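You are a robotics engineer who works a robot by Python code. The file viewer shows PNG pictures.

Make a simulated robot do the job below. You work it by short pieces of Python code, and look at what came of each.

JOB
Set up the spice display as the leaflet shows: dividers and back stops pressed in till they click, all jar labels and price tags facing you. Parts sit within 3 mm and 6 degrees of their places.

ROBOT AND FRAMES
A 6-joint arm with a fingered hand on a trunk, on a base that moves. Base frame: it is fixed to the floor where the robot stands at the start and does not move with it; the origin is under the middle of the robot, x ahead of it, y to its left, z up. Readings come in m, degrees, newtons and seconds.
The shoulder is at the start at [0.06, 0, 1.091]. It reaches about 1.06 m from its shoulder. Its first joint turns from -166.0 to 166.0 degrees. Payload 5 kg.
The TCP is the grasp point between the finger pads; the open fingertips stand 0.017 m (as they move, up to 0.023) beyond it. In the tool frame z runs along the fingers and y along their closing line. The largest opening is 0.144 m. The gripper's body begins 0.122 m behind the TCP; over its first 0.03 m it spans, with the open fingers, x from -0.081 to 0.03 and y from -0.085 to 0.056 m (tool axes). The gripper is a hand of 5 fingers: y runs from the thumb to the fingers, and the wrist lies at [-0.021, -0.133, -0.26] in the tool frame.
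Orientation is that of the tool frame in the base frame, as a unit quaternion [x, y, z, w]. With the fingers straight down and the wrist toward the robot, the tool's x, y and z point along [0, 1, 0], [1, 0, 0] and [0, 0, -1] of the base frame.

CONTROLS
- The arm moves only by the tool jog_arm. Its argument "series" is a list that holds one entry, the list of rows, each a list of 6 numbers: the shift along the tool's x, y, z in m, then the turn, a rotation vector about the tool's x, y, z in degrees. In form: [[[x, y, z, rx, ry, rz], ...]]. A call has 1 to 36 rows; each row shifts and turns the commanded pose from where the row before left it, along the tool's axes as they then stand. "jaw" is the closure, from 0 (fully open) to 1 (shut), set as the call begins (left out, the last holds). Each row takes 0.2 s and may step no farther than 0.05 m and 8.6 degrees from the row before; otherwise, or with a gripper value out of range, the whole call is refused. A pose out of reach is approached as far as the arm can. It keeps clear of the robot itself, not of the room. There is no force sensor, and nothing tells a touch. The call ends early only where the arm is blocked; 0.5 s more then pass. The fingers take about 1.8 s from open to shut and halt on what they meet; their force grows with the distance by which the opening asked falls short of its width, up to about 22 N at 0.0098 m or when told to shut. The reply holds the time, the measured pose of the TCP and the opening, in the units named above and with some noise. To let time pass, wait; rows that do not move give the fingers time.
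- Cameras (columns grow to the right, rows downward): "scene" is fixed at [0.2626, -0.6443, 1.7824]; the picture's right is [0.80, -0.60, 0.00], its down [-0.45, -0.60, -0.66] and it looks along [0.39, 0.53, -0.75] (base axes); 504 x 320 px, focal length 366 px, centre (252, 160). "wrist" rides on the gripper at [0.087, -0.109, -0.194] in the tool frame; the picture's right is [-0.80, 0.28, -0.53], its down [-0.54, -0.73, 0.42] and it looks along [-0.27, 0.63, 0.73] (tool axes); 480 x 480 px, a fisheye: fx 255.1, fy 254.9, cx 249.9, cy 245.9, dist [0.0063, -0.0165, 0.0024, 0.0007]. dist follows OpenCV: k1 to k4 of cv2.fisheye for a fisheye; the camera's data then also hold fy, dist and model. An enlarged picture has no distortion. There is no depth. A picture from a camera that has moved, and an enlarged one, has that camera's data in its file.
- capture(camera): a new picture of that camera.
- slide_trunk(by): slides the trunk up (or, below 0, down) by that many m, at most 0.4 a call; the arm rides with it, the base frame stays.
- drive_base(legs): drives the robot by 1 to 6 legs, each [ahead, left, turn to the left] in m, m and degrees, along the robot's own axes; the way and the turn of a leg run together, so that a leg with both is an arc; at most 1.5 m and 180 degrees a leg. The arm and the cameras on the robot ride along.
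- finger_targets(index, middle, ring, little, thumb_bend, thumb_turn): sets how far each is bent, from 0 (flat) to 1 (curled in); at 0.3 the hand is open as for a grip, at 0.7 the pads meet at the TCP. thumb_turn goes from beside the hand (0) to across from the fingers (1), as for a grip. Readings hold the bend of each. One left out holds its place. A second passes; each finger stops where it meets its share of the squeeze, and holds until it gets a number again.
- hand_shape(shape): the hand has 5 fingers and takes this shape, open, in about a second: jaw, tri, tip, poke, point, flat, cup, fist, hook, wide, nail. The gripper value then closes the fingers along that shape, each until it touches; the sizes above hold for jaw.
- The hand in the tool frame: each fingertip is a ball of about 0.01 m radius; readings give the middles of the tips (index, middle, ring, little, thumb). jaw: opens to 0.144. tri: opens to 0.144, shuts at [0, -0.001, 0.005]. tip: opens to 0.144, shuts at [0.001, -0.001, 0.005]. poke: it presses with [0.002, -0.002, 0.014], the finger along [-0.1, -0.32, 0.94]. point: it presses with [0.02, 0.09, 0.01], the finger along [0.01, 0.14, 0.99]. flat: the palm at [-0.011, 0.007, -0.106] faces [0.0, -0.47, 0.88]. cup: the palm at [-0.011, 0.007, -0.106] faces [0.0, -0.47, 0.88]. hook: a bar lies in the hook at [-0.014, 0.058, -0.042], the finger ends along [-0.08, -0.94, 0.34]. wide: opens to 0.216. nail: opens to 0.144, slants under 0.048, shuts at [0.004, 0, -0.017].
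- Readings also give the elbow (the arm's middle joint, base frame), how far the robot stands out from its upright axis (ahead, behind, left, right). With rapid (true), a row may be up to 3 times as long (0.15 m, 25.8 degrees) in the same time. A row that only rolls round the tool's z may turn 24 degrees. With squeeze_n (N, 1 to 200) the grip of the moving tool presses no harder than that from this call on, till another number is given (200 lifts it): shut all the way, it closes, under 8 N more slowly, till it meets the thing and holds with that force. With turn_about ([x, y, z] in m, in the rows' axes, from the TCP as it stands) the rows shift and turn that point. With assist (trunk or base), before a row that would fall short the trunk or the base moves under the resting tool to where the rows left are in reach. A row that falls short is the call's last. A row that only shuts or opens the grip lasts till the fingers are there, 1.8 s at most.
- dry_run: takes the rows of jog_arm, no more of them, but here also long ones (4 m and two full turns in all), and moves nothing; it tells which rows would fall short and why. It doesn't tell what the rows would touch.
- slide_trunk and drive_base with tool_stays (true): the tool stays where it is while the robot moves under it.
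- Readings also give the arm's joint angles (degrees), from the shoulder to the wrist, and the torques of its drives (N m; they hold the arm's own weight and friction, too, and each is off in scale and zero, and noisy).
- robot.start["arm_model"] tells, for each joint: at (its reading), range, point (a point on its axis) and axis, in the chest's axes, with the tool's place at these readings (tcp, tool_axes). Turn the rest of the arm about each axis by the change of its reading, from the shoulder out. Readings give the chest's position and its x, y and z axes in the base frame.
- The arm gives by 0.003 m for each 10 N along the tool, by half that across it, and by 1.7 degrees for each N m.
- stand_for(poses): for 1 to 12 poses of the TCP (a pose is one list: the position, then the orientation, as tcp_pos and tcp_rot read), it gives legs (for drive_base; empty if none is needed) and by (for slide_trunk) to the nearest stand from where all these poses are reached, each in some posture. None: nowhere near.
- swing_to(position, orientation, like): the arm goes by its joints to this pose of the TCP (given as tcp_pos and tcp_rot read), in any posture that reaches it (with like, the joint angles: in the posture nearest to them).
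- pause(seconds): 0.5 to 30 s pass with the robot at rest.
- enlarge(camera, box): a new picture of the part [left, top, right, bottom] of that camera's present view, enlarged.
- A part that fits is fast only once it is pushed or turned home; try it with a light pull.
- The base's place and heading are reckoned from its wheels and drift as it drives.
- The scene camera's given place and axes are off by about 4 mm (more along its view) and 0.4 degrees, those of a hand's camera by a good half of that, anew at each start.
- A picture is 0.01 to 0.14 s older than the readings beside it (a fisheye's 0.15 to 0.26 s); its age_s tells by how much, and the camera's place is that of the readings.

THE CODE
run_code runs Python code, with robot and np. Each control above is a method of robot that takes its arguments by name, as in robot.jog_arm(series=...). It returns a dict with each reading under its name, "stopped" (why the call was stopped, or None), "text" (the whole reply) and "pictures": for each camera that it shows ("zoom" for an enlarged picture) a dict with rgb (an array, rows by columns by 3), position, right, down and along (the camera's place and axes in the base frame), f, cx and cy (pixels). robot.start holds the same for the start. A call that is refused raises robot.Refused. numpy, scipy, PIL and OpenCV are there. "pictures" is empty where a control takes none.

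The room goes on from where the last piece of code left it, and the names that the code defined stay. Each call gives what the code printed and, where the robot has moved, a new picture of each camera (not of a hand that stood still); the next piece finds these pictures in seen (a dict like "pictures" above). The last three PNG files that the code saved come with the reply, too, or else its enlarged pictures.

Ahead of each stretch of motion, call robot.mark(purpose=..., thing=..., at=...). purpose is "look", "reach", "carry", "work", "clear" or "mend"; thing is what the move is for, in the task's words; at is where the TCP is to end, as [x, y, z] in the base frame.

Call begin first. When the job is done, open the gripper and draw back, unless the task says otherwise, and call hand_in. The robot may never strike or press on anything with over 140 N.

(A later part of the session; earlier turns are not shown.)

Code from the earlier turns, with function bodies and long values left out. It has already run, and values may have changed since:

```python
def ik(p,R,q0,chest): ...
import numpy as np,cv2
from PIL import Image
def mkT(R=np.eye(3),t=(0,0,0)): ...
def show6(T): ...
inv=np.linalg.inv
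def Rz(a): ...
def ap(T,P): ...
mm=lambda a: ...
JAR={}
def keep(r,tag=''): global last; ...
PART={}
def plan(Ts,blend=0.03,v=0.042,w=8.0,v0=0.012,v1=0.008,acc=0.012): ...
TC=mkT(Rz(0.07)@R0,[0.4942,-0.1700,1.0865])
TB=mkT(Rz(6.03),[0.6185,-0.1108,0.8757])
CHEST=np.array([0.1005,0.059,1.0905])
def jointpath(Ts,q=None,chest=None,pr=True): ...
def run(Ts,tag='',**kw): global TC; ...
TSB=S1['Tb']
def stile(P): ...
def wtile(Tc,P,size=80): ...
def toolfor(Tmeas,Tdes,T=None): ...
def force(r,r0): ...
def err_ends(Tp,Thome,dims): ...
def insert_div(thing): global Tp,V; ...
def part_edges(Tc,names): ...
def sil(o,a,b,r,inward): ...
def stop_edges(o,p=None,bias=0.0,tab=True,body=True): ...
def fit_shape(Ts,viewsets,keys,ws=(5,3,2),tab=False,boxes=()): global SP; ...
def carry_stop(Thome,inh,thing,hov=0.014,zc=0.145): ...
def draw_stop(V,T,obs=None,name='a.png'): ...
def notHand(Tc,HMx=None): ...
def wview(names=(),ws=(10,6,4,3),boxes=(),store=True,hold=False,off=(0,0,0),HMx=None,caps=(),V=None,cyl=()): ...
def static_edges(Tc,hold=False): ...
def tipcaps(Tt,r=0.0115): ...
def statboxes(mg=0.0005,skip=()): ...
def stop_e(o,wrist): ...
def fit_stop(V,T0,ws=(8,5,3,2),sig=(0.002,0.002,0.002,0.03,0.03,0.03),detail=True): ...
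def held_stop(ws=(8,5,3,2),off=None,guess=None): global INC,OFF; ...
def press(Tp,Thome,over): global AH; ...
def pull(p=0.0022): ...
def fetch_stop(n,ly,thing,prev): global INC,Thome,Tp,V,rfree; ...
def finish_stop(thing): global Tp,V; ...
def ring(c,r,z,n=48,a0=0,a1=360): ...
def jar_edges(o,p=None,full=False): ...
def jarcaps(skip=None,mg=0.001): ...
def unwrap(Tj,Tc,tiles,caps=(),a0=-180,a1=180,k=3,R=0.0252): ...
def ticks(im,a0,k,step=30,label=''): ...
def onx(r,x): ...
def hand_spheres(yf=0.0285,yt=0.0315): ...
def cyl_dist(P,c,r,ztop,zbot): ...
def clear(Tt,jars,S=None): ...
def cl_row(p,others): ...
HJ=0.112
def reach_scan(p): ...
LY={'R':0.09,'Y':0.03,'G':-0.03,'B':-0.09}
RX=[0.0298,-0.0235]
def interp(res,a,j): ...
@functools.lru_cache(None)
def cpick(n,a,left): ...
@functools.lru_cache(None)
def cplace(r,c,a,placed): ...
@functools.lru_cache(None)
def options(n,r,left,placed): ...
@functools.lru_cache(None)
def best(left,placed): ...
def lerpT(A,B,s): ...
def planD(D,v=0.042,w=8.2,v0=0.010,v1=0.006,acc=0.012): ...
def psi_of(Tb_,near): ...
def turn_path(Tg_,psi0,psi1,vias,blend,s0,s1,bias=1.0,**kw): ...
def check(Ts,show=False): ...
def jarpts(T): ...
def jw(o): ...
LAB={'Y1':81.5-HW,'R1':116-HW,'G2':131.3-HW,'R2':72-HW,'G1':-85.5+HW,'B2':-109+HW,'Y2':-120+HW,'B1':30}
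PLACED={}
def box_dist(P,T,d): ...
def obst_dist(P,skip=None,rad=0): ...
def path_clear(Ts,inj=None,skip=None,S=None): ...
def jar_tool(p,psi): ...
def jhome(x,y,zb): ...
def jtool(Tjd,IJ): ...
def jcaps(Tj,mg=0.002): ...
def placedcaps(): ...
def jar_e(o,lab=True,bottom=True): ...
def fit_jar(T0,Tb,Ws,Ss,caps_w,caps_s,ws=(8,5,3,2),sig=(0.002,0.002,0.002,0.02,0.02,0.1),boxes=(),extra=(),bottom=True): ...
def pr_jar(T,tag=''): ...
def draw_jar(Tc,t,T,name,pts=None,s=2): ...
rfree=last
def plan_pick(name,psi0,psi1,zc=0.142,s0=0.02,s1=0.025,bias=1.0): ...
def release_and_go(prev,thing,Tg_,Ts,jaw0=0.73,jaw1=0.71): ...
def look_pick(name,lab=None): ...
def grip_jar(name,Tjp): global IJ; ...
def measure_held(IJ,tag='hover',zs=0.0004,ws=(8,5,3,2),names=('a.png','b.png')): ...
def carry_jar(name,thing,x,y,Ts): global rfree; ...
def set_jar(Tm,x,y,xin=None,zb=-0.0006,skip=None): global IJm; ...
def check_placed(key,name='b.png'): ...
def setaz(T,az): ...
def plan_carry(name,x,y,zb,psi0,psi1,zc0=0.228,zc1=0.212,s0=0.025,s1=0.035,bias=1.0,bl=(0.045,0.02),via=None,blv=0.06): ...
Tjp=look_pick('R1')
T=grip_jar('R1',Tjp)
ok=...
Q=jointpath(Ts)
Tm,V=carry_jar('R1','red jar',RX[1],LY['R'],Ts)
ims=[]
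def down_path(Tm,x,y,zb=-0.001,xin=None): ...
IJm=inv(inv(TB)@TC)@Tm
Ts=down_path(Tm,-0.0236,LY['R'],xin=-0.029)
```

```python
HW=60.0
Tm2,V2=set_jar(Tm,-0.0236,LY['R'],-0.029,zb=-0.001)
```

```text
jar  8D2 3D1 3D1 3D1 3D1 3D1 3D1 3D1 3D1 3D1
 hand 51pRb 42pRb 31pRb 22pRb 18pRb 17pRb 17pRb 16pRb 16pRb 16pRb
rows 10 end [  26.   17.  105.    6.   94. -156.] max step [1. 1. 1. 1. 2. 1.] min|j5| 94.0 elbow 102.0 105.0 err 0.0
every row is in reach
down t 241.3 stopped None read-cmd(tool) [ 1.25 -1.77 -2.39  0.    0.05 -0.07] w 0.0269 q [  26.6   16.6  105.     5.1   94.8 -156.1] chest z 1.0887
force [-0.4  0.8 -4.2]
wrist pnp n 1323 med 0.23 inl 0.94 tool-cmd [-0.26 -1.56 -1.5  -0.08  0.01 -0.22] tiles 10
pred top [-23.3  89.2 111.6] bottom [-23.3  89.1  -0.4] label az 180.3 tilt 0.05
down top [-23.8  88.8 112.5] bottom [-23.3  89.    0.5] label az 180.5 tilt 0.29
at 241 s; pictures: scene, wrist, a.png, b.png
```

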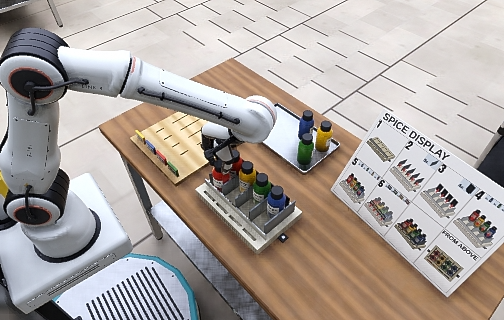

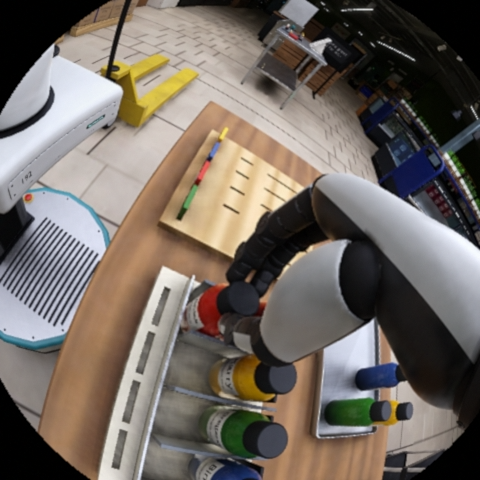

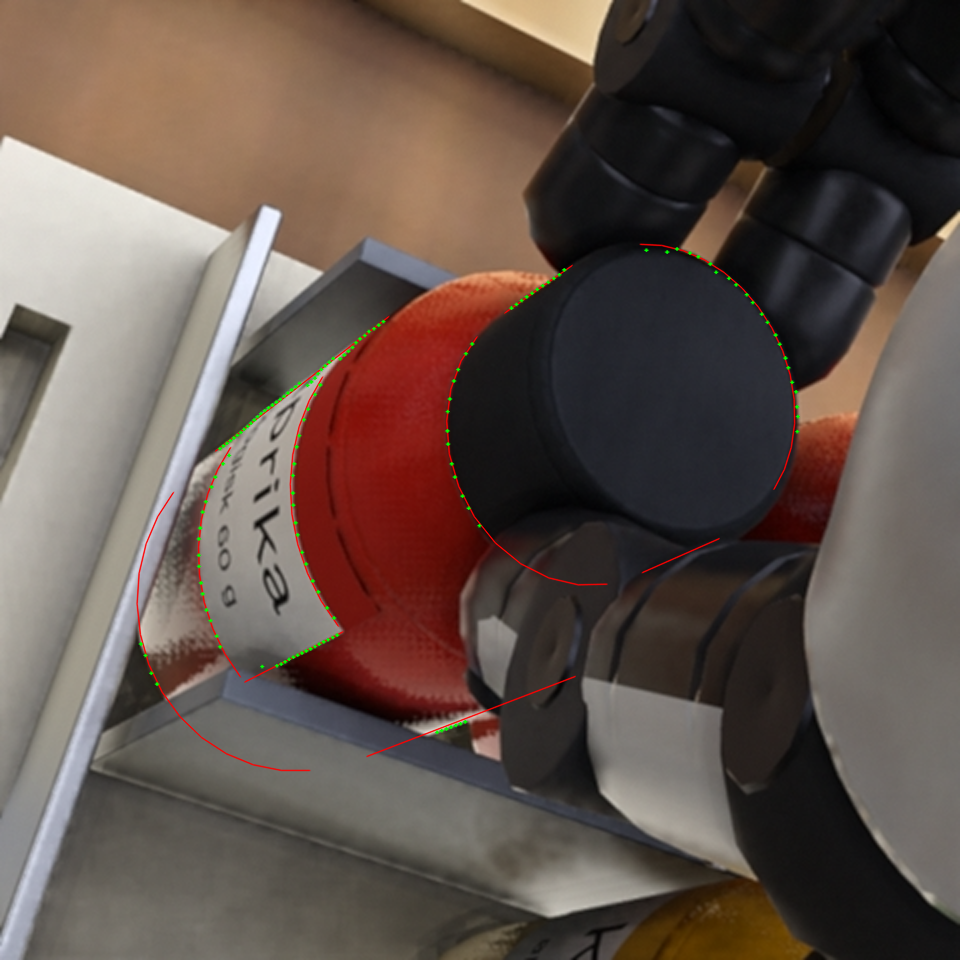

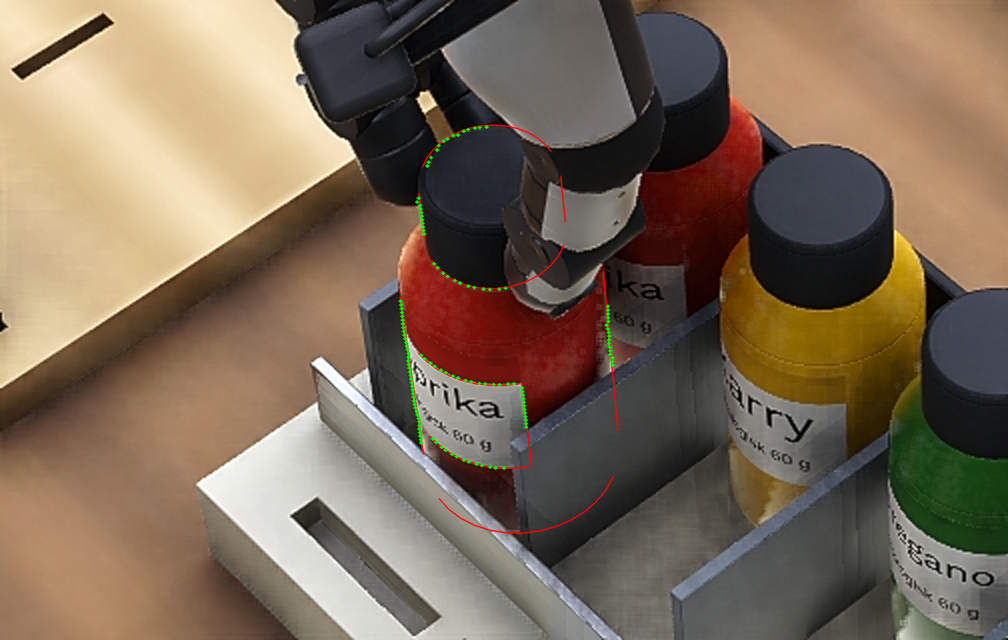

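```python
PLACED['Rf']=np.array([-0.0234,0.0891,0.112])
HR=hand_spheres(0.030,0.0322)
def scan_opts(name,lane,rng):
    for a in rng:
        b=a-180-LAB[name]
        Tp_=jar_tool(JAR[name],a);Tq_=jar_tool(np.array([RX[1],LY[lane],0.112]),b)
        q,e=ik(Tq_[:3,3],Tq_[:3,:3],[0,25,95,-60,100,90],CHEST)
        print(name,a,round(b),obst_dist(ap(inv(TB)@Tp_,HR[:,:3]),name,HR[:,3]),obst_dist(ap(inv(TB)@Tq_,HR[:,:3]),name,HR[:,3]),q.round(0),round(e,4))
scan_opts('Y2','Y',range(-30,11,5))
Tg_,Ts=plan_pick('Y2',83,-11,s0=0.022,s1=0.045)
assert check(Ts,True);path_clear(Ts,None,'Y2',HR)
```

```text
Y2 -30 -150 (28, 'G1') (0, 'pYb') [  6.  21.  99. -59. 109. 110.] 0.0
Y2 -25 -145 (25, 'G1') (3, 'pYb') [  5.  20. 101. -59. 106. 108.] 0.0
Y2 -20 -140 (23, 'G1') (6, 'pYb') [  4.  18. 103. -60. 103. 107.] 0.0
Y2 -15 -135 (21, 'G1') (9, 'pYb') [  4.  17. 105. -60. 100. 105.] 0.0
Y2 -10 -130 (20, 'G1') (9, 'pRf') [  3.  15. 107. -61.  97. 103.] 0.0
Y2 -5 -125 (20, 'G1') (6, 'pRf') [  3.  13. 109. -61.  94. 102.] 0.0
Y2 0 -120 (20, 'G1') (3, 'pRf') [  2.  12. 111. -62.  90. 100.] 0.0
Y2 5 -115 (20, 'G1') (1, 'pRf') [  2.  10. 114. -62.  87.  98.] 0.0
Y2 10 -110 (21, 'G1') (-2, 'pRf') [  2.   8. 116. -63.  83.  97.] 0.0
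rows 20 end [ 12.  49.  58.  -4.  42. -22.] max step [ 2.  4.  6.  7.  6. 14.] min|j5| 42.0 elbow 56.0 105.0 err 0.0
every row is in reach
[([-22.0, 89.0, 118.0], 82), ([-22.0, 89.0, 137.0], 81), ([-7.0, 86.0, 151.0], 75), ([21.0, 79.0, 153.0], 69), ([54.0, 72.0, 152.0], 61), ([87.0, 64.0, 150.0], 53), ([120.0, 56.0, 149.0], 45), ([153.0, 49.0, 148.0], 37), ([186.0, 41.0, 147.0], 29), ([219.0, 34.0, 146.0], 21), ([252.0, 26.0, 145.0], 13), ([284.0, 19.0, 144.0], 5), ([312.0, 12.0, 143.0], -2), ([336.0, 7.0, 138.0], -7), ([350.0, 4.0, 122.0], -11), ([351.0, 3.0, 104.0], -11), ([351.0, 3.0, 91.0], -11), ([351.0, 3.0, 84.0], -11), ([351.0, 3.0, 84.0], -11), ([351.0, 3.0, 84.0], -11)]
 hand 3pRf 5pRf 17pRf 23pRb 24pYb 24pYb 34pYb 56pYb 59G1 45G1 43G1 42G1 41G1 40G1 38G1 29G1 24G1 20G1 20G1 20G1
at 241 s; pictures: scene, wrist
```

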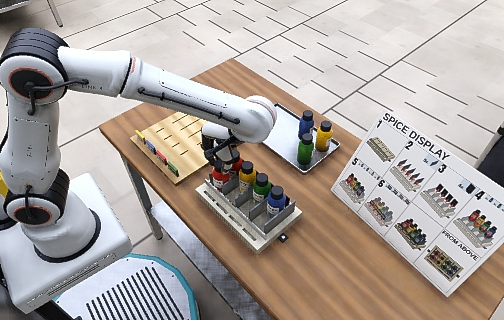

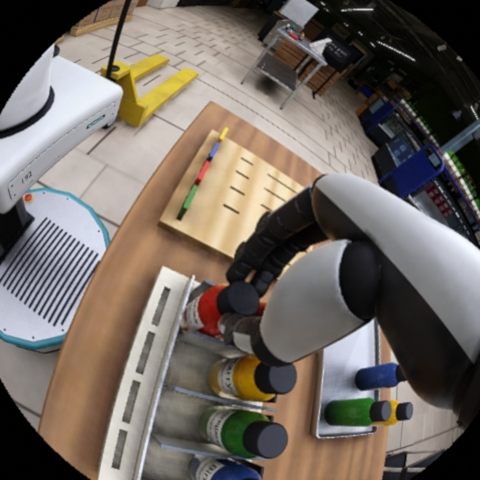

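```python
Tg_,Ts=plan_pick('Y2',83,-12,s0=0.022,s1=0.045)
assert check(Ts)
release_and_go('red jar','yellow jar',Tg_,Ts,0.72,None)
Tjp=look_pick('Y2');check_placed('Rf')
```

```text
rows 20 end [ 12.  49.  59.  -5.  42. -20.] max step [ 2.  4.  6.  7.  6. 14.] min|j5| 42.0 elbow 56.0 105.0 err 0.0
every row is in reach
open t 242.8 stopped None read-cmd(tool) [ 0.53 -2.35 -1.71  0.    0.05 -0.19] w 0.041 q [  26.6   16.6  105.1    5.2   94.7 -156.1] chest z 1.0887
  released: width 0.041 [[0.0119, 0.0298, 0.0063], [-0.0112, 0.0295, 0.0046], [-0.0353, -0.0103, -0.0801], [-0.0522, -0.0108, -0.0915], [0.0002, -0.0317, 0.0048]]
reach t 247.0 stopped None read-cmd(tool) [-1.61 -0.66  0.06  0.21 -0.12 -0.14] w 0.0411 q [ 12.1  48.2  58.9  -4.9  42.1 -20.7] chest z 1.0914
Y2 top [351.    3.3  86.5] bottom [350.9   3.4 -25.5] label az 300.5 tilt 0.06
  in tool [ 0.2  0.4 -2.5]
placed Rf top [-23.5  88.6 112. ] bottom [-23.5  88.9  -0. ] label az 179.9 tilt 0.14
at 247 s; pictures: scene, wrist, a.png, b.png
```

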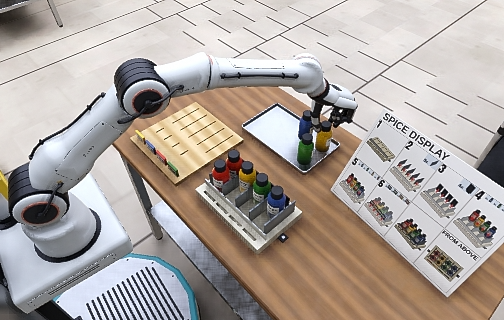

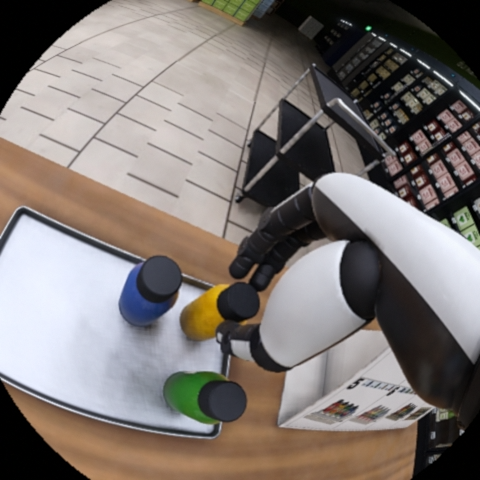

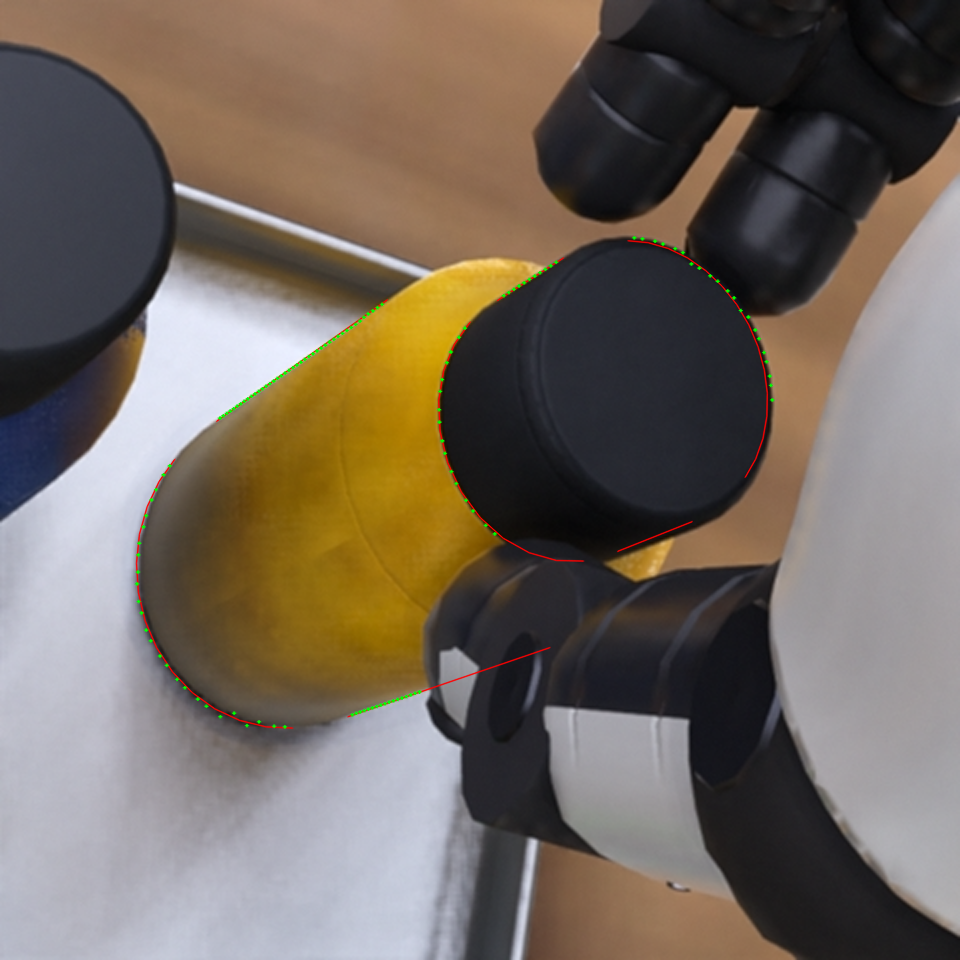

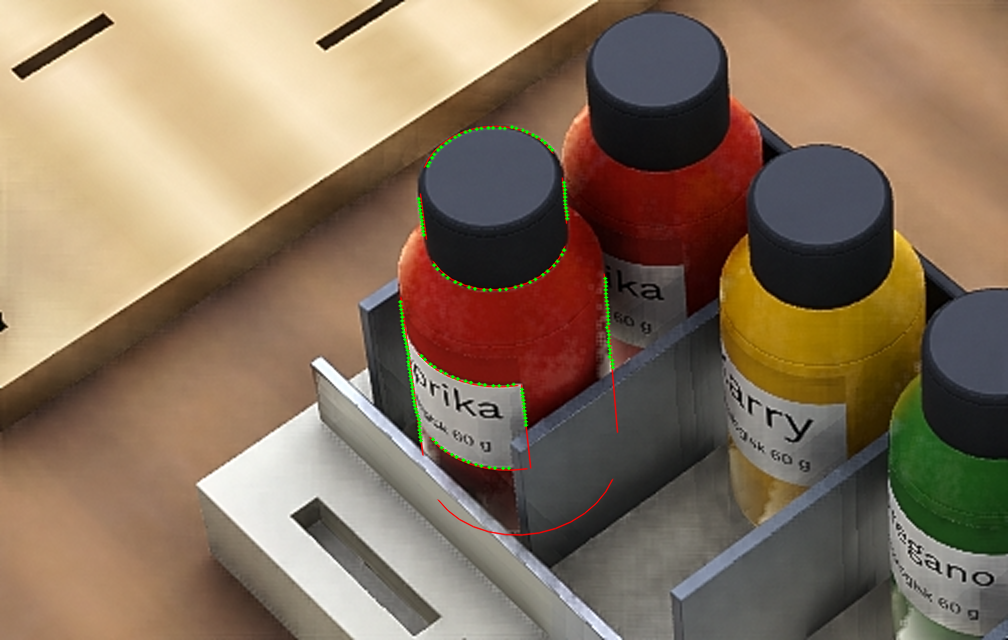

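```python
PLACED['Rf']=np.array([-0.0235,0.0888,0.112])
T=grip_jar('Y2',setaz(Tjp,LAB['Y2']));IJ=inv(inv(TB)@TC)@setaz(T,LAB['Y2'])
Ts,ok=plan_carry('Y2',-0.032,LY['Y']-0.001,0.064,-12,-132,bias=1.0,zc0=0.23,zc1=0.252,bl=(0.025,0.03),s1=0.07)
```

```text
close t 248.5 stopped None read-cmd(tool) [-2.04 -0.92  0.36  0.21 -0.12 -0.14] w 0.0276 q [ 12.1  48.1  59.1  -4.8  42.  -20.7] chest z 1.0913
   [[0.0111, 0.0218, 0.0052], [-0.0138, 0.0216, 0.0049], [-0.0341, -0.0099, -0.086], [-0.0513, -0.0102, -0.0947], [-0.0003, -0.0254, 0.0037]]
gripped top [352.4   2.9  86.5] bottom [351.4   4.1 -25.5] label az 300.5 tilt 0.81
  in tool [ 0.1  1.9 -2.5]
rows 24 end [  3.  11. 103. -65. 109.  95.] max step [ 2.  6.  9.  9.  8. 11.] min|j5| 42.0 elbow 45.0 103.0 err 0.0
every row is in reach
[([351.0, 3.0, 95.0], -12), ([351.0, 3.0, 114.0], -14), ([351.0, 3.0, 136.0], -19), ([351.0, 3.0, 164.0], -25), ([351.0, 3.0, 196.0], -33), ([341.0, 4.0, 226.0], -41), ([310.0, 6.0, 232.0], -49), ([278.0, 8.0, 234.0], -57), ([245.0, 11.0, 236.0], -65), ([213.0, 13.0, 238.0], -73), ([180.0, 15.0, 240.0], -81), ([148.0, 18.0, 242.0], -89), ([116.0, 20.0, 244.0], -97), ([83.0, 22.0, 245.0], -105), ([51.0, 25.0, 247.0], -113), ([19.0, 27.0, 249.0], -121), ([-9.0, 29.0, 251.0], -128), ([-29.0, 30.0, 235.0], -132), ([-31.0, 30.0, 212.0], -132), ([-31.0, 30.0, 193.0], -132), ([-31.0, 30.0, 180.0], -132), ([-31.0, 30.0, 174.0], -132), ([-31.0, 30.0, 174.0], -132), ([-31.0, 30.0, 174.0], -132)]
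 jar  25B2 25B2 25B2 25B2 26B2 35B2 37G1 37G1 39G1 41G1 46G1 68G1 50pYb 27pYb 25pYb 26pYb 28pYb 22pYb 19pRf 11pRf 11pRf 11pRf 11pRf 11pRf
 hand 23G1 29G1 39G1 57G1 83G1 112G1 129G1 131G1 133G1 134G1 139G1 144pGb 128pGb 121pGb 120pGb 120pGb 122pYb 109pRf 86pRf 68pRf 56pRf 49pRf 49pRf 49pRf
at 249 s; pictures: scene, wrist, a.png
```

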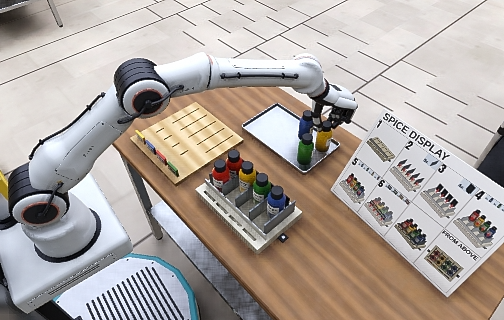

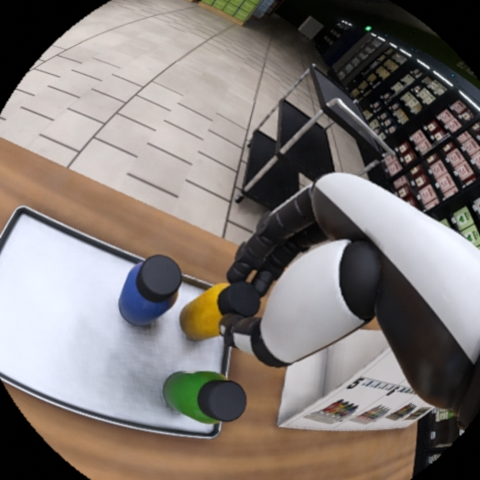

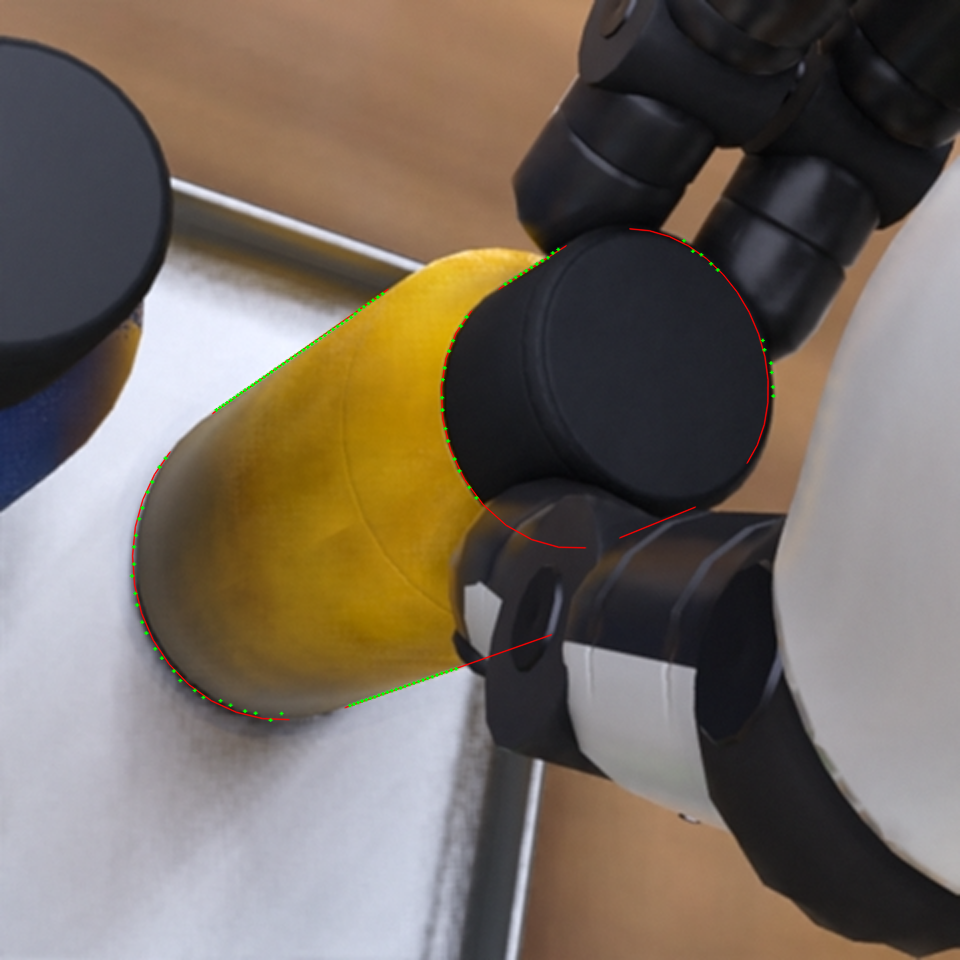

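```python
assert ok
Tm,V=carry_jar('Y2','yellow jar',RX[1],LY['Y'],Ts)
```

```text
carry t 253.7 stopped None read-cmd(tool) [-0.47  1.39 -0.87 -0.05 -0.09 -0.19] w 0.0263 q [  3.3  10.9 102.8 -65.7 108.9  94.4] chest z 1.0903
   [[0.0135, 0.0241, 0.006], [-0.0133, 0.0193, 0.0039], [-0.0356, -0.006, -0.0931], [-0.0523, -0.0078, -0.0999], [-0.0006, -0.024, 0.0042]]
wrist pnp n 1108 med 0.19 inl 0.9 tool-cmd [ 0.28 -0.49 -0.45 -0.2  -0.15 -0.32] tiles 10
pred top [-31.4  29.2 176.4] bottom [-31.9  29.1  64.4] label az 180.3 tilt 0.25
hover top [-29.7  24.5 174.4] bottom [-30.8  30.2  62.6] label az 177.6 tilt 2.96
at 254 s; pictures: scene, wrist, a.png, b.png
```

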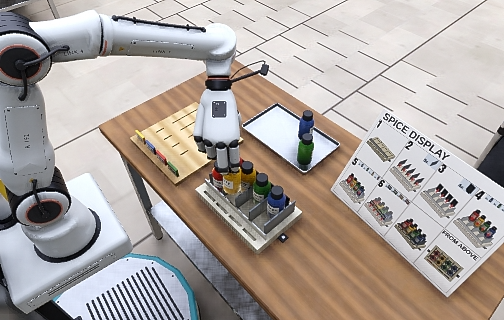

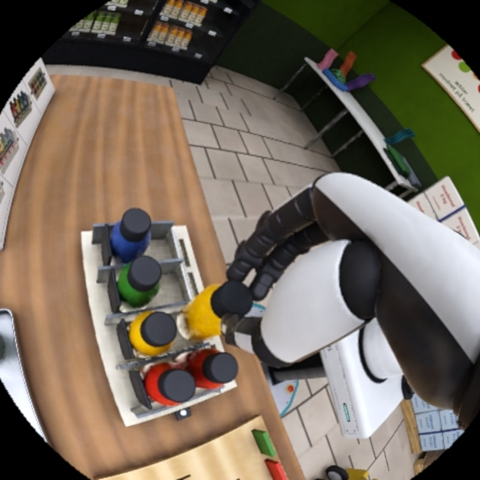

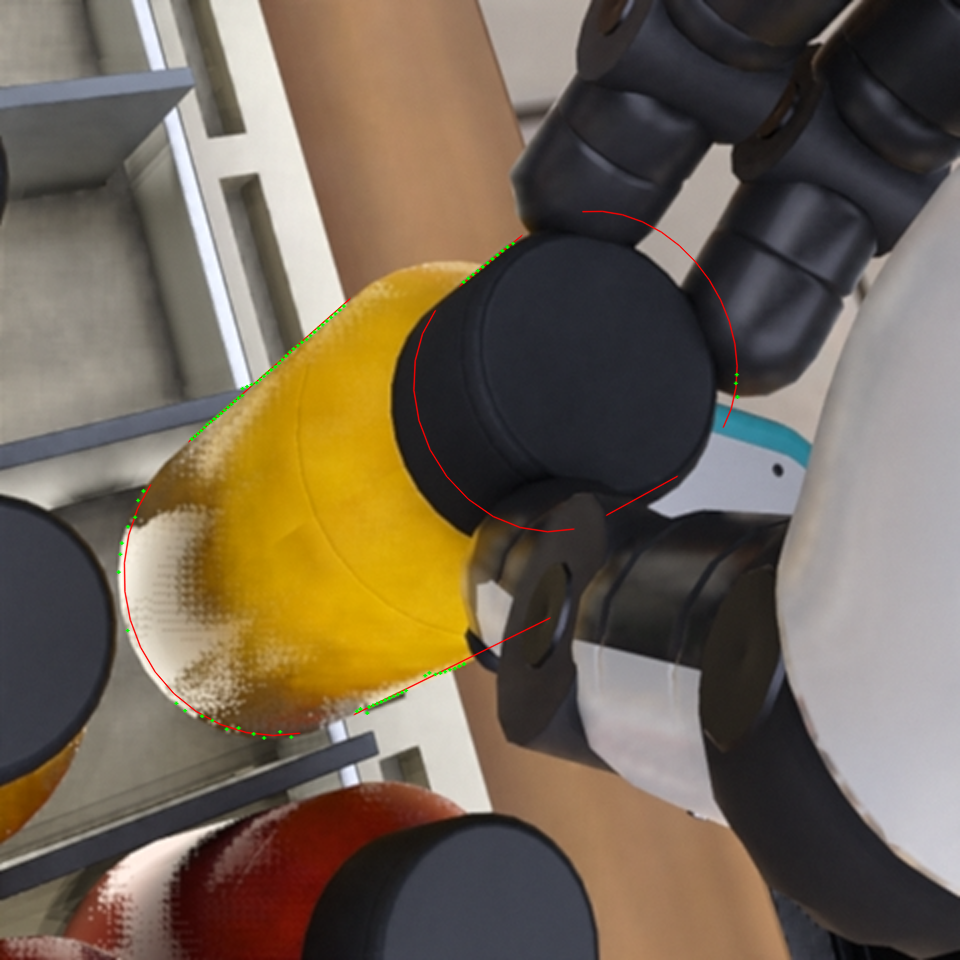

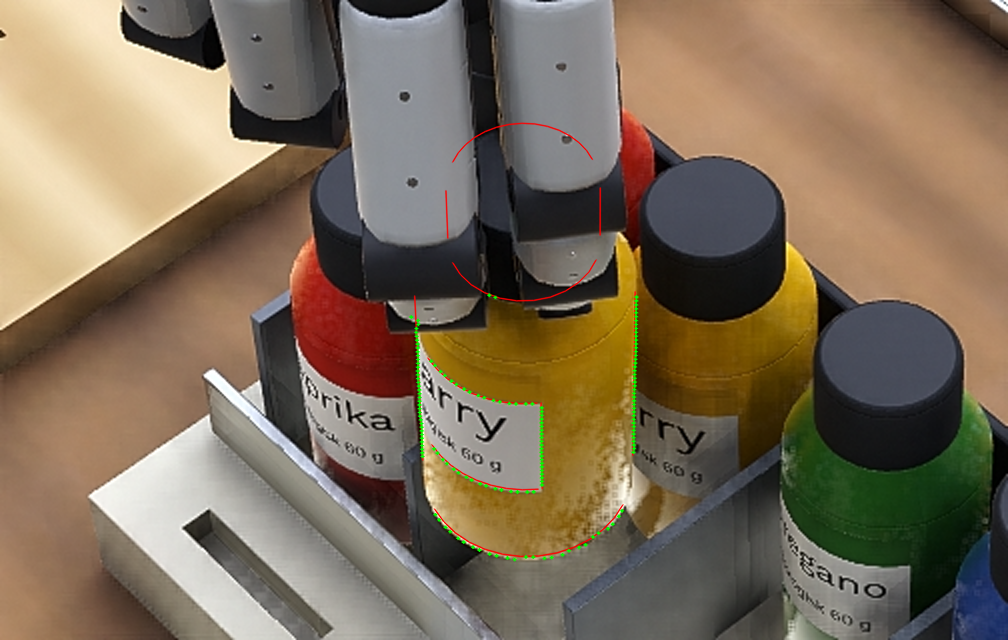

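```python
cp=tipcaps(V['Tt'])+placedcaps();W,S=V['W'],V['S']
T0_=V['Tt']@mkT(t=(0.005,0,0))@IJ
for it in range(2):
    T0_,obs=fit_jar(T0_,V['Tb'],[W],[S],cp,cp,boxes=statboxes(),sig=(0.004,0.004,0.003,0.05,0.05,0.1),ws=(14,8,5,3,2) if it==0 else (4,3,2));pr_jar(T0_)
Tm=T0_;print('in tool',mm((inv(V['Tt'])@Tm)[:3,3]),show6(inv(V['Tt']@IJ)@Tm))
draw_jar(V['Tb'],W,Tm,'a.png',obs[0]['m']);draw_jar(TSB,S,Tm,'b.png',obs[1]['m'])
```

```text
top [-27.2  25.7 171.8] bottom [-31.   30.3  59.9] label az 176.8 tilt 3.05
 top [-27.2  25.7 171.8] bottom [-31.   30.3  59.9] label az 176.8 tilt 3.05
in tool [5.6 1.5 2.1] [-4.23  3.47 -4.65 -2.36 -1.74 -3.58]
at 254 s; pictures: a.png, b.png
```

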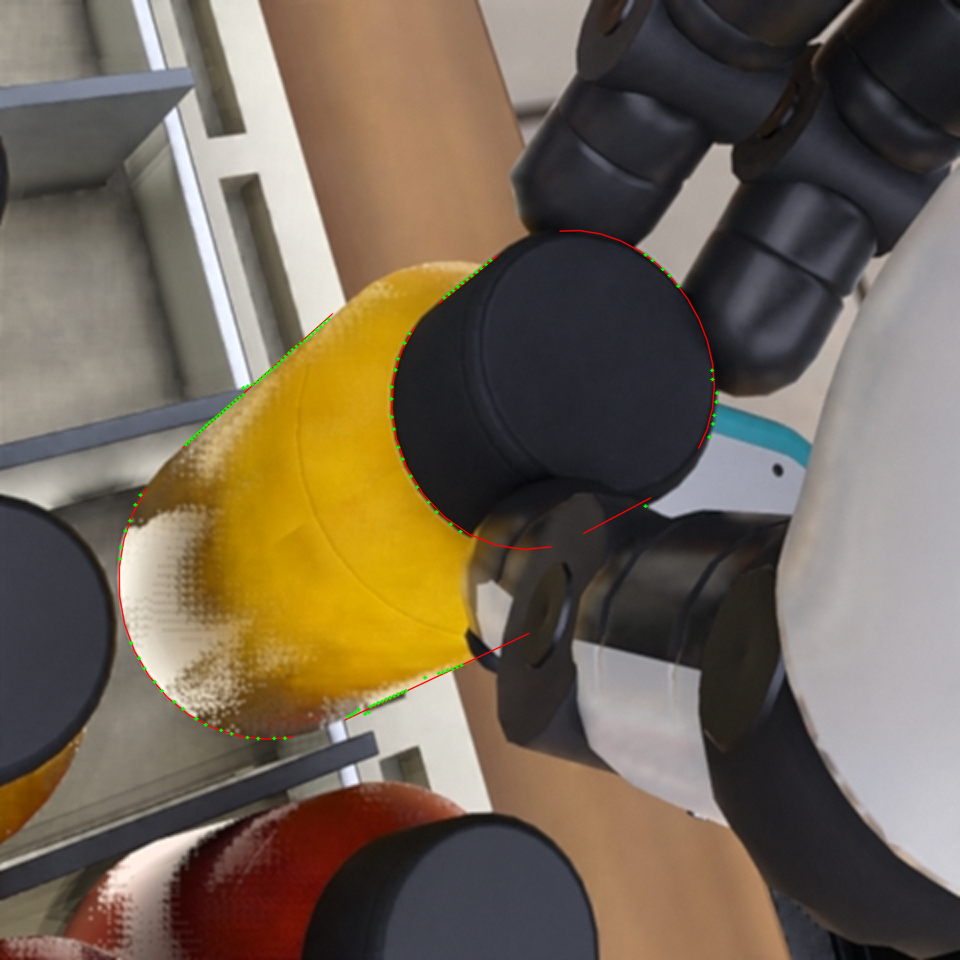

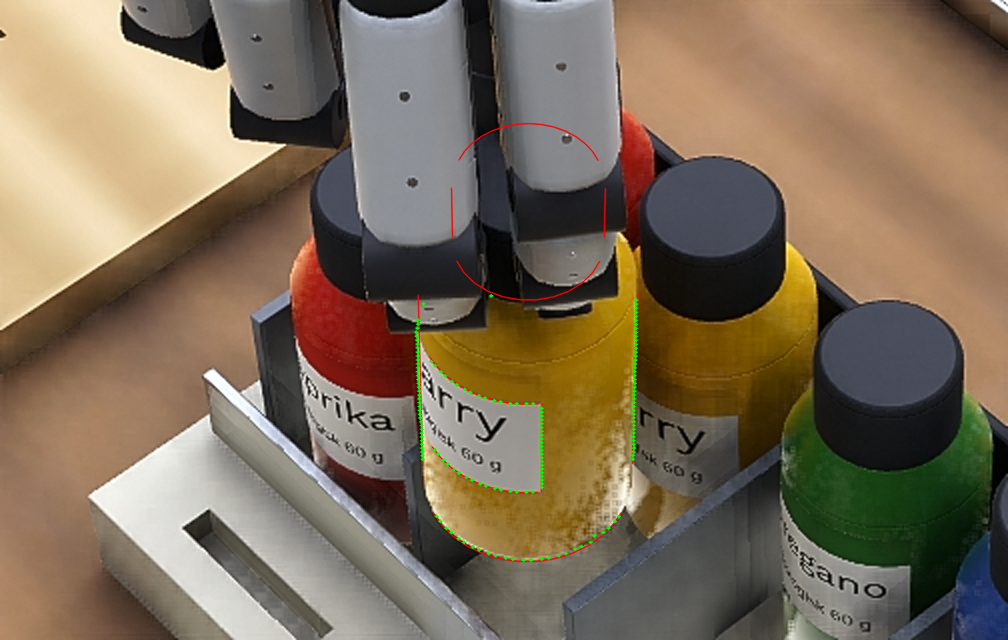

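```python
IJm=inv(inv(TB)@TC)@Tm;IJv=inv(V['Tt'])@Tm
A=toolfor(Tm,jhome(-0.028,LY['Y'],0.051));B_=toolfor(Tm,jhome(-0.0232,LY['Y'],0.030))
Ts=plan([TC,A,B_],blend=0.004,v=0.012,w=3,v0=0.006,v1=0.004,acc=0.006);Ts+=[Ts[-1]]*2
path_clear(Ts,IJm);assert check(Ts)
Tf=toolfor(Tm,jhome(-0.0236,LY['Y'],0));print('final hand clearance',obst_dist(ap(inv(TB)@Tf,HR[:,:3]),None,HR[:,3]))
run(Ts,'down');print(last['fingertips'],force(last,rfree))
Tm,V=measure_held(IJv,'mid',0.002,ws=(10,6,4,3,2));print('in tool',mm((inv(V['Tt'])@Tm)[:3,3]))
```

```text
jar  5D3 3D2 3D2 3D2 3D2 3D2 3D2
 hand 45pRf 38pRf 29pRf 23pRf 20pRf 20pRf 20pRf
rows 7 end [  1.  11. 108. -64. 100. 102.] max step [1. 1. 3. 1. 3. 3.] min|j5| 100.0 elbow 103.0 108.0 err 0.0
every row is in reach
final hand clearance (4, 'pRf')
down t 255.2 stopped None read-cmd(tool) [-0.23  2.03 -1.26  0.07 -0.27  0.06] w 0.0262 q [  1.6  10.6 108.  -64.  100.3 101.8] chest z 1.0904
[[0.0135, 0.0241, 0.006], [-0.0115, 0.0189, 0.0053], [-0.0356, -0.006, -0.0931], [-0.0523, -0.0078, -0.0999], [-0.0003, -0.0237, 0.0047]] [-0.7 -0.7 -0.5]
wrist pnp n 898 med 0.27 inl 0.89 tool-cmd [ 0.27  0.07 -0.18 -0.09 -0.37 -0.12] tiles 11
pred top [-23.6  29.6 141.7] bottom [-23.7  30.   29.7] label az 179.8 tilt 0.24
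mid top [-23.6  29.5 141.4] bottom [-22.9  29.7  29.4] label az 179.8 tilt 0.36
in tool [5.6 1.6 2.4]
at 255 s; pictures: scene, wrist, a.png, b.png
```

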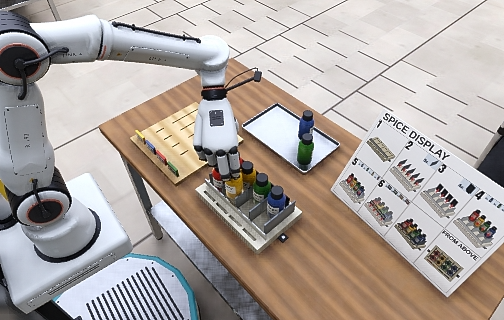

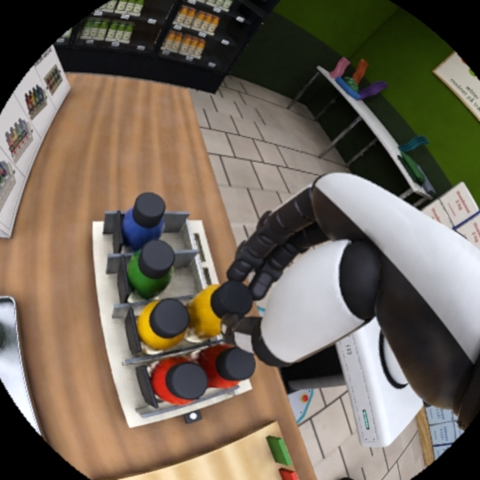

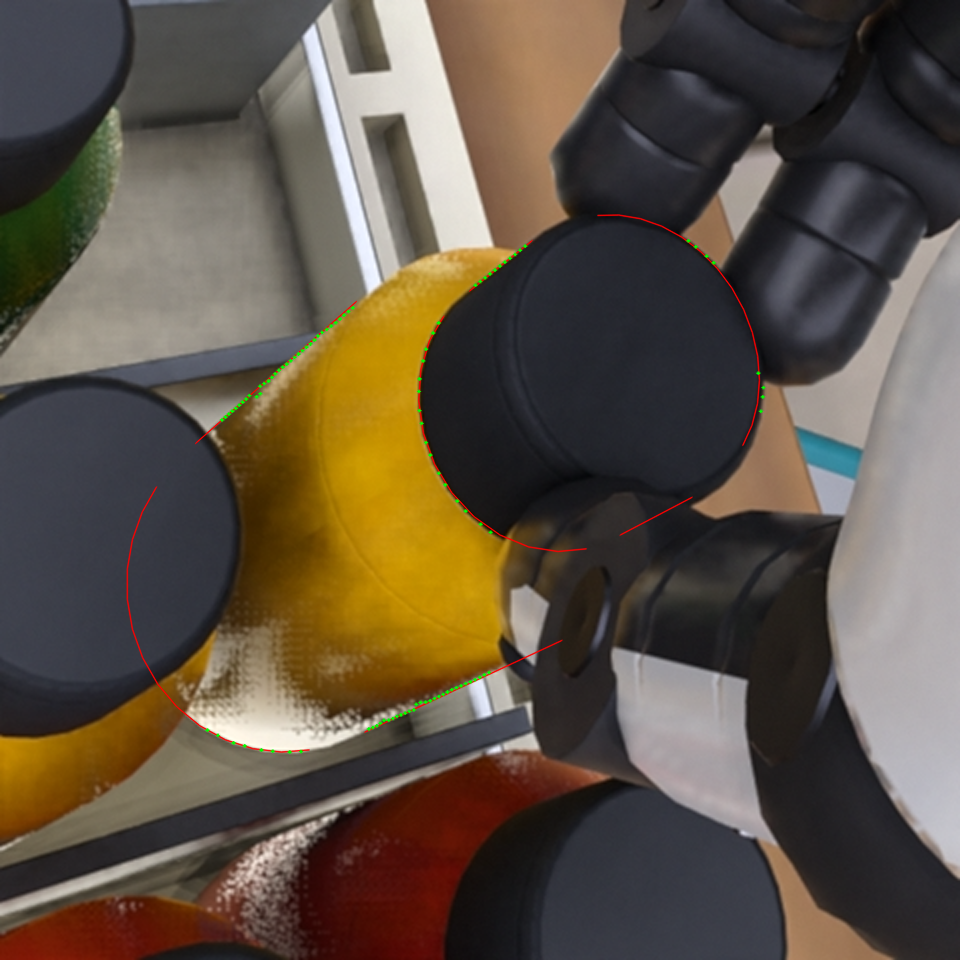

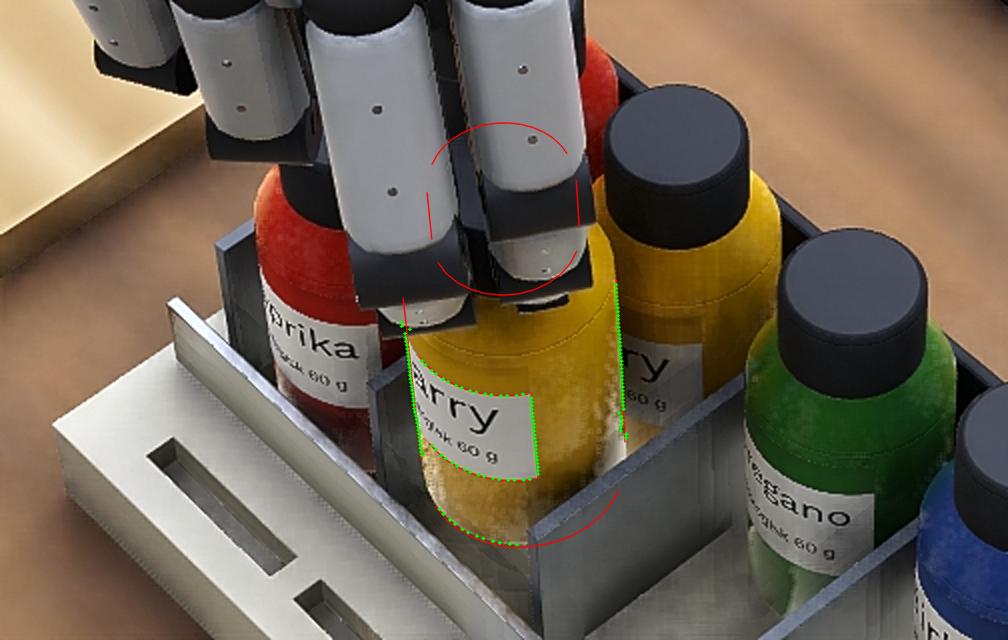

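```python
IJm=inv(inv(TB)@TC)@Tm;IJv=inv(V['Tt'])@Tm
C=toolfor(Tm,jhome(-0.0236,LY['Y']-0.0002,-0.0008))
Ts=plan([TC,C],v=0.012,w=3,v0=0.006,v1=0.003,acc=0.006);Ts+=[Ts[-1]]*2
path_clear(Ts,IJm,None,hand_spheres(0.024,0.0245));assert check(Ts)
run(Ts,'down');print(last['fingertips'],force(last,rfree))
Tm2,V2=measure_held(IJv,'down',0.002);print('in tool',mm((inv(V2['Tt'])@Tm2)[:3,3]))
```

```text
jar  3D3 3D3 3D3 3D3 3D3 3D3 3D3
 hand 18pRf 12pRf 9pRf 7pRf 6pRf 6pRf 6pRf
rows 7 end [  1.  13. 110. -63.  96. 106.] max step [0. 1. 1. 0. 1. 1.] min|j5| 96.0 elbow 108.0 110.0 err 0.0
every row is in reach
down t 256.9 stopped None read-cmd(tool) [ 0.61  1.69 -1.7  -0.24 -0.16  0.22] w 0.0261 q [  1.4  12.8 109.7 -62.8  96.4 105.9] chest z 1.0904
[[0.0135, 0.0241, 0.006], [-0.0122, 0.0187, 0.0052], [-0.0356, -0.006, -0.0931], [-0.0523, -0.0078, -0.0999], [-0.0003, -0.0237, 0.0047]] [-1.7  0.3 -1.7]
wrist pnp n 833 med 0.29 inl 0.88 tool-cmd [ 0.65 -0.34 -1.47  0.28 -0.16  0.09] tiles 10
pred top [-23.1  29.9 112.5] bottom [-22.3  30.2   0.5] label az 179.8 tilt 0.43
down top [-22.5  29.6 112.6] bottom [-22.3  29.8   0.6] label az 177.9 tilt 0.14
in tool [6.3 1.5 2.4]
at 257 s; pictures: scene, wrist, a.png, b.png
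```

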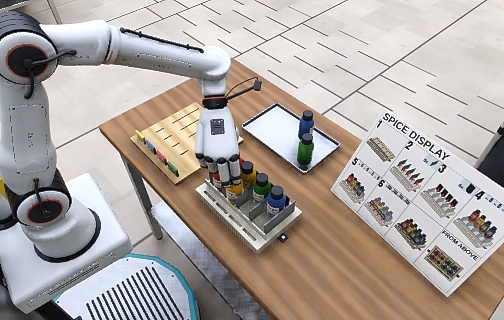

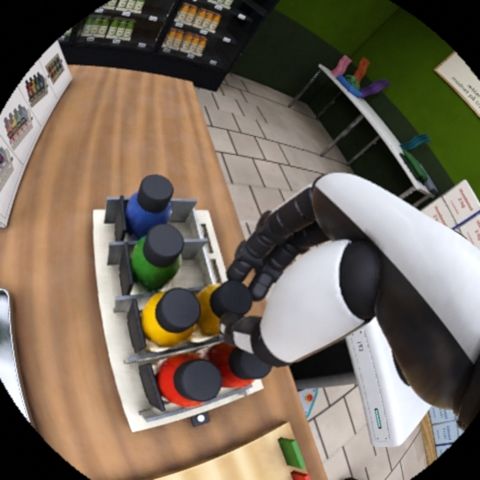

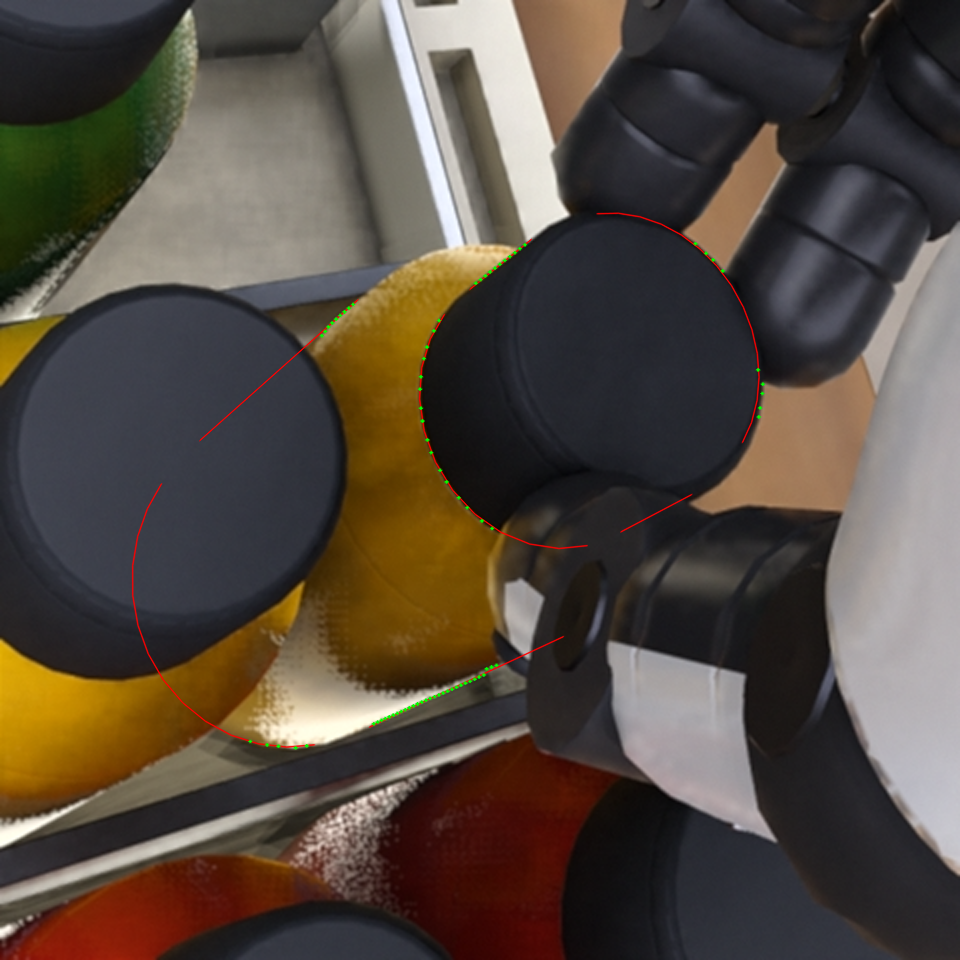

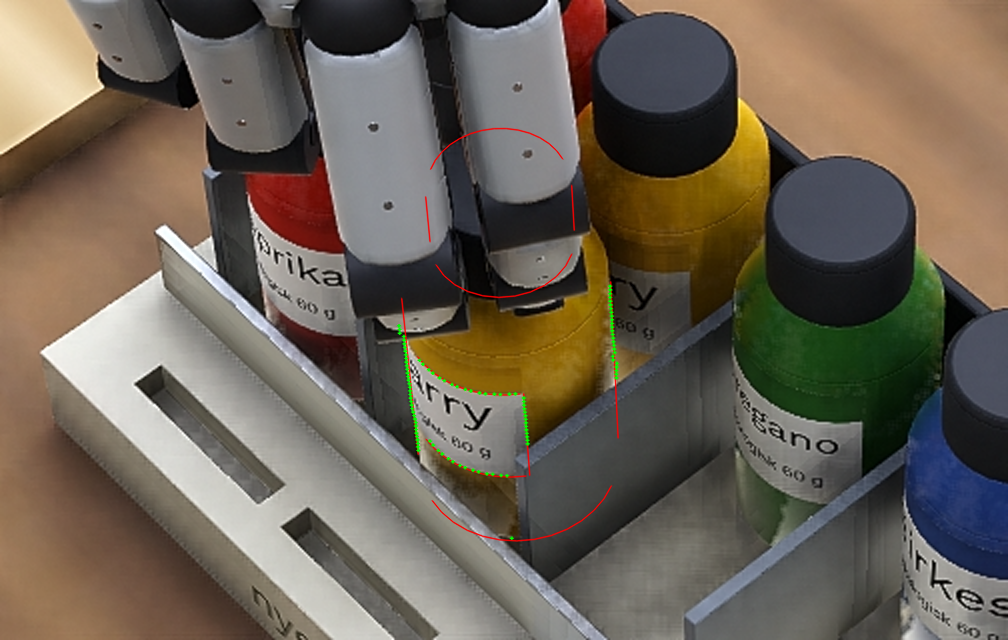

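```python
IJv=inv(V2['Tt'])@Tm2
C=toolfor(Tm2,mkT(Rz(2.0),(-0.0238,0.0299,Tm2[2,3]+0.0001))@mkT(Tm2[:3,:3]))
print(show6(inv(TC)@C))
run([C,C,C],'trim');print(last['fingertips'],force(last,rfree))
Tm2,V2=measure_held(IJv,'down',0.001);print('in tool',mm((inv(V2['Tt'])@Tm2)[:3,3]))
```

```text
[-1.21  0.87 -0.13  0.08  0.05 -2.  ]
trim t 257.7 stopped None read-cmd(tool) [-0.01  1.33 -2.83 -0.25 -0.08  0.19] w 0.0262 q [  1.2  12.  110.8 -63.   95.  105.4] chest z 1.0904
[[0.0135, 0.0241, 0.006], [-0.0122, 0.0187, 0.0052], [-0.0356, -0.006, -0.0931], [-0.0523, -0.0078, -0.0999], [-0.0003, -0.0237, 0.0047]] [-1.5  0.5 -2.6]
wrist pnp n 872 med 0.29 inl 0.87 tool-cmd [ 0.75 -0.44 -1.1  -0.2  -0.21 -0.01] tiles 11
pred top [-23.7  29.9 112.3] bottom [-24.1  29.4   0.3] label az 180.0 tilt 0.35
down top [-23.8  30.  112.5] bottom [-24.1  30.    0.5] label az 180.8 tilt 0.18
in tool [6.1 1.4 2.2]
at 258 s; pictures: scene, wrist, a.png, b.png
```

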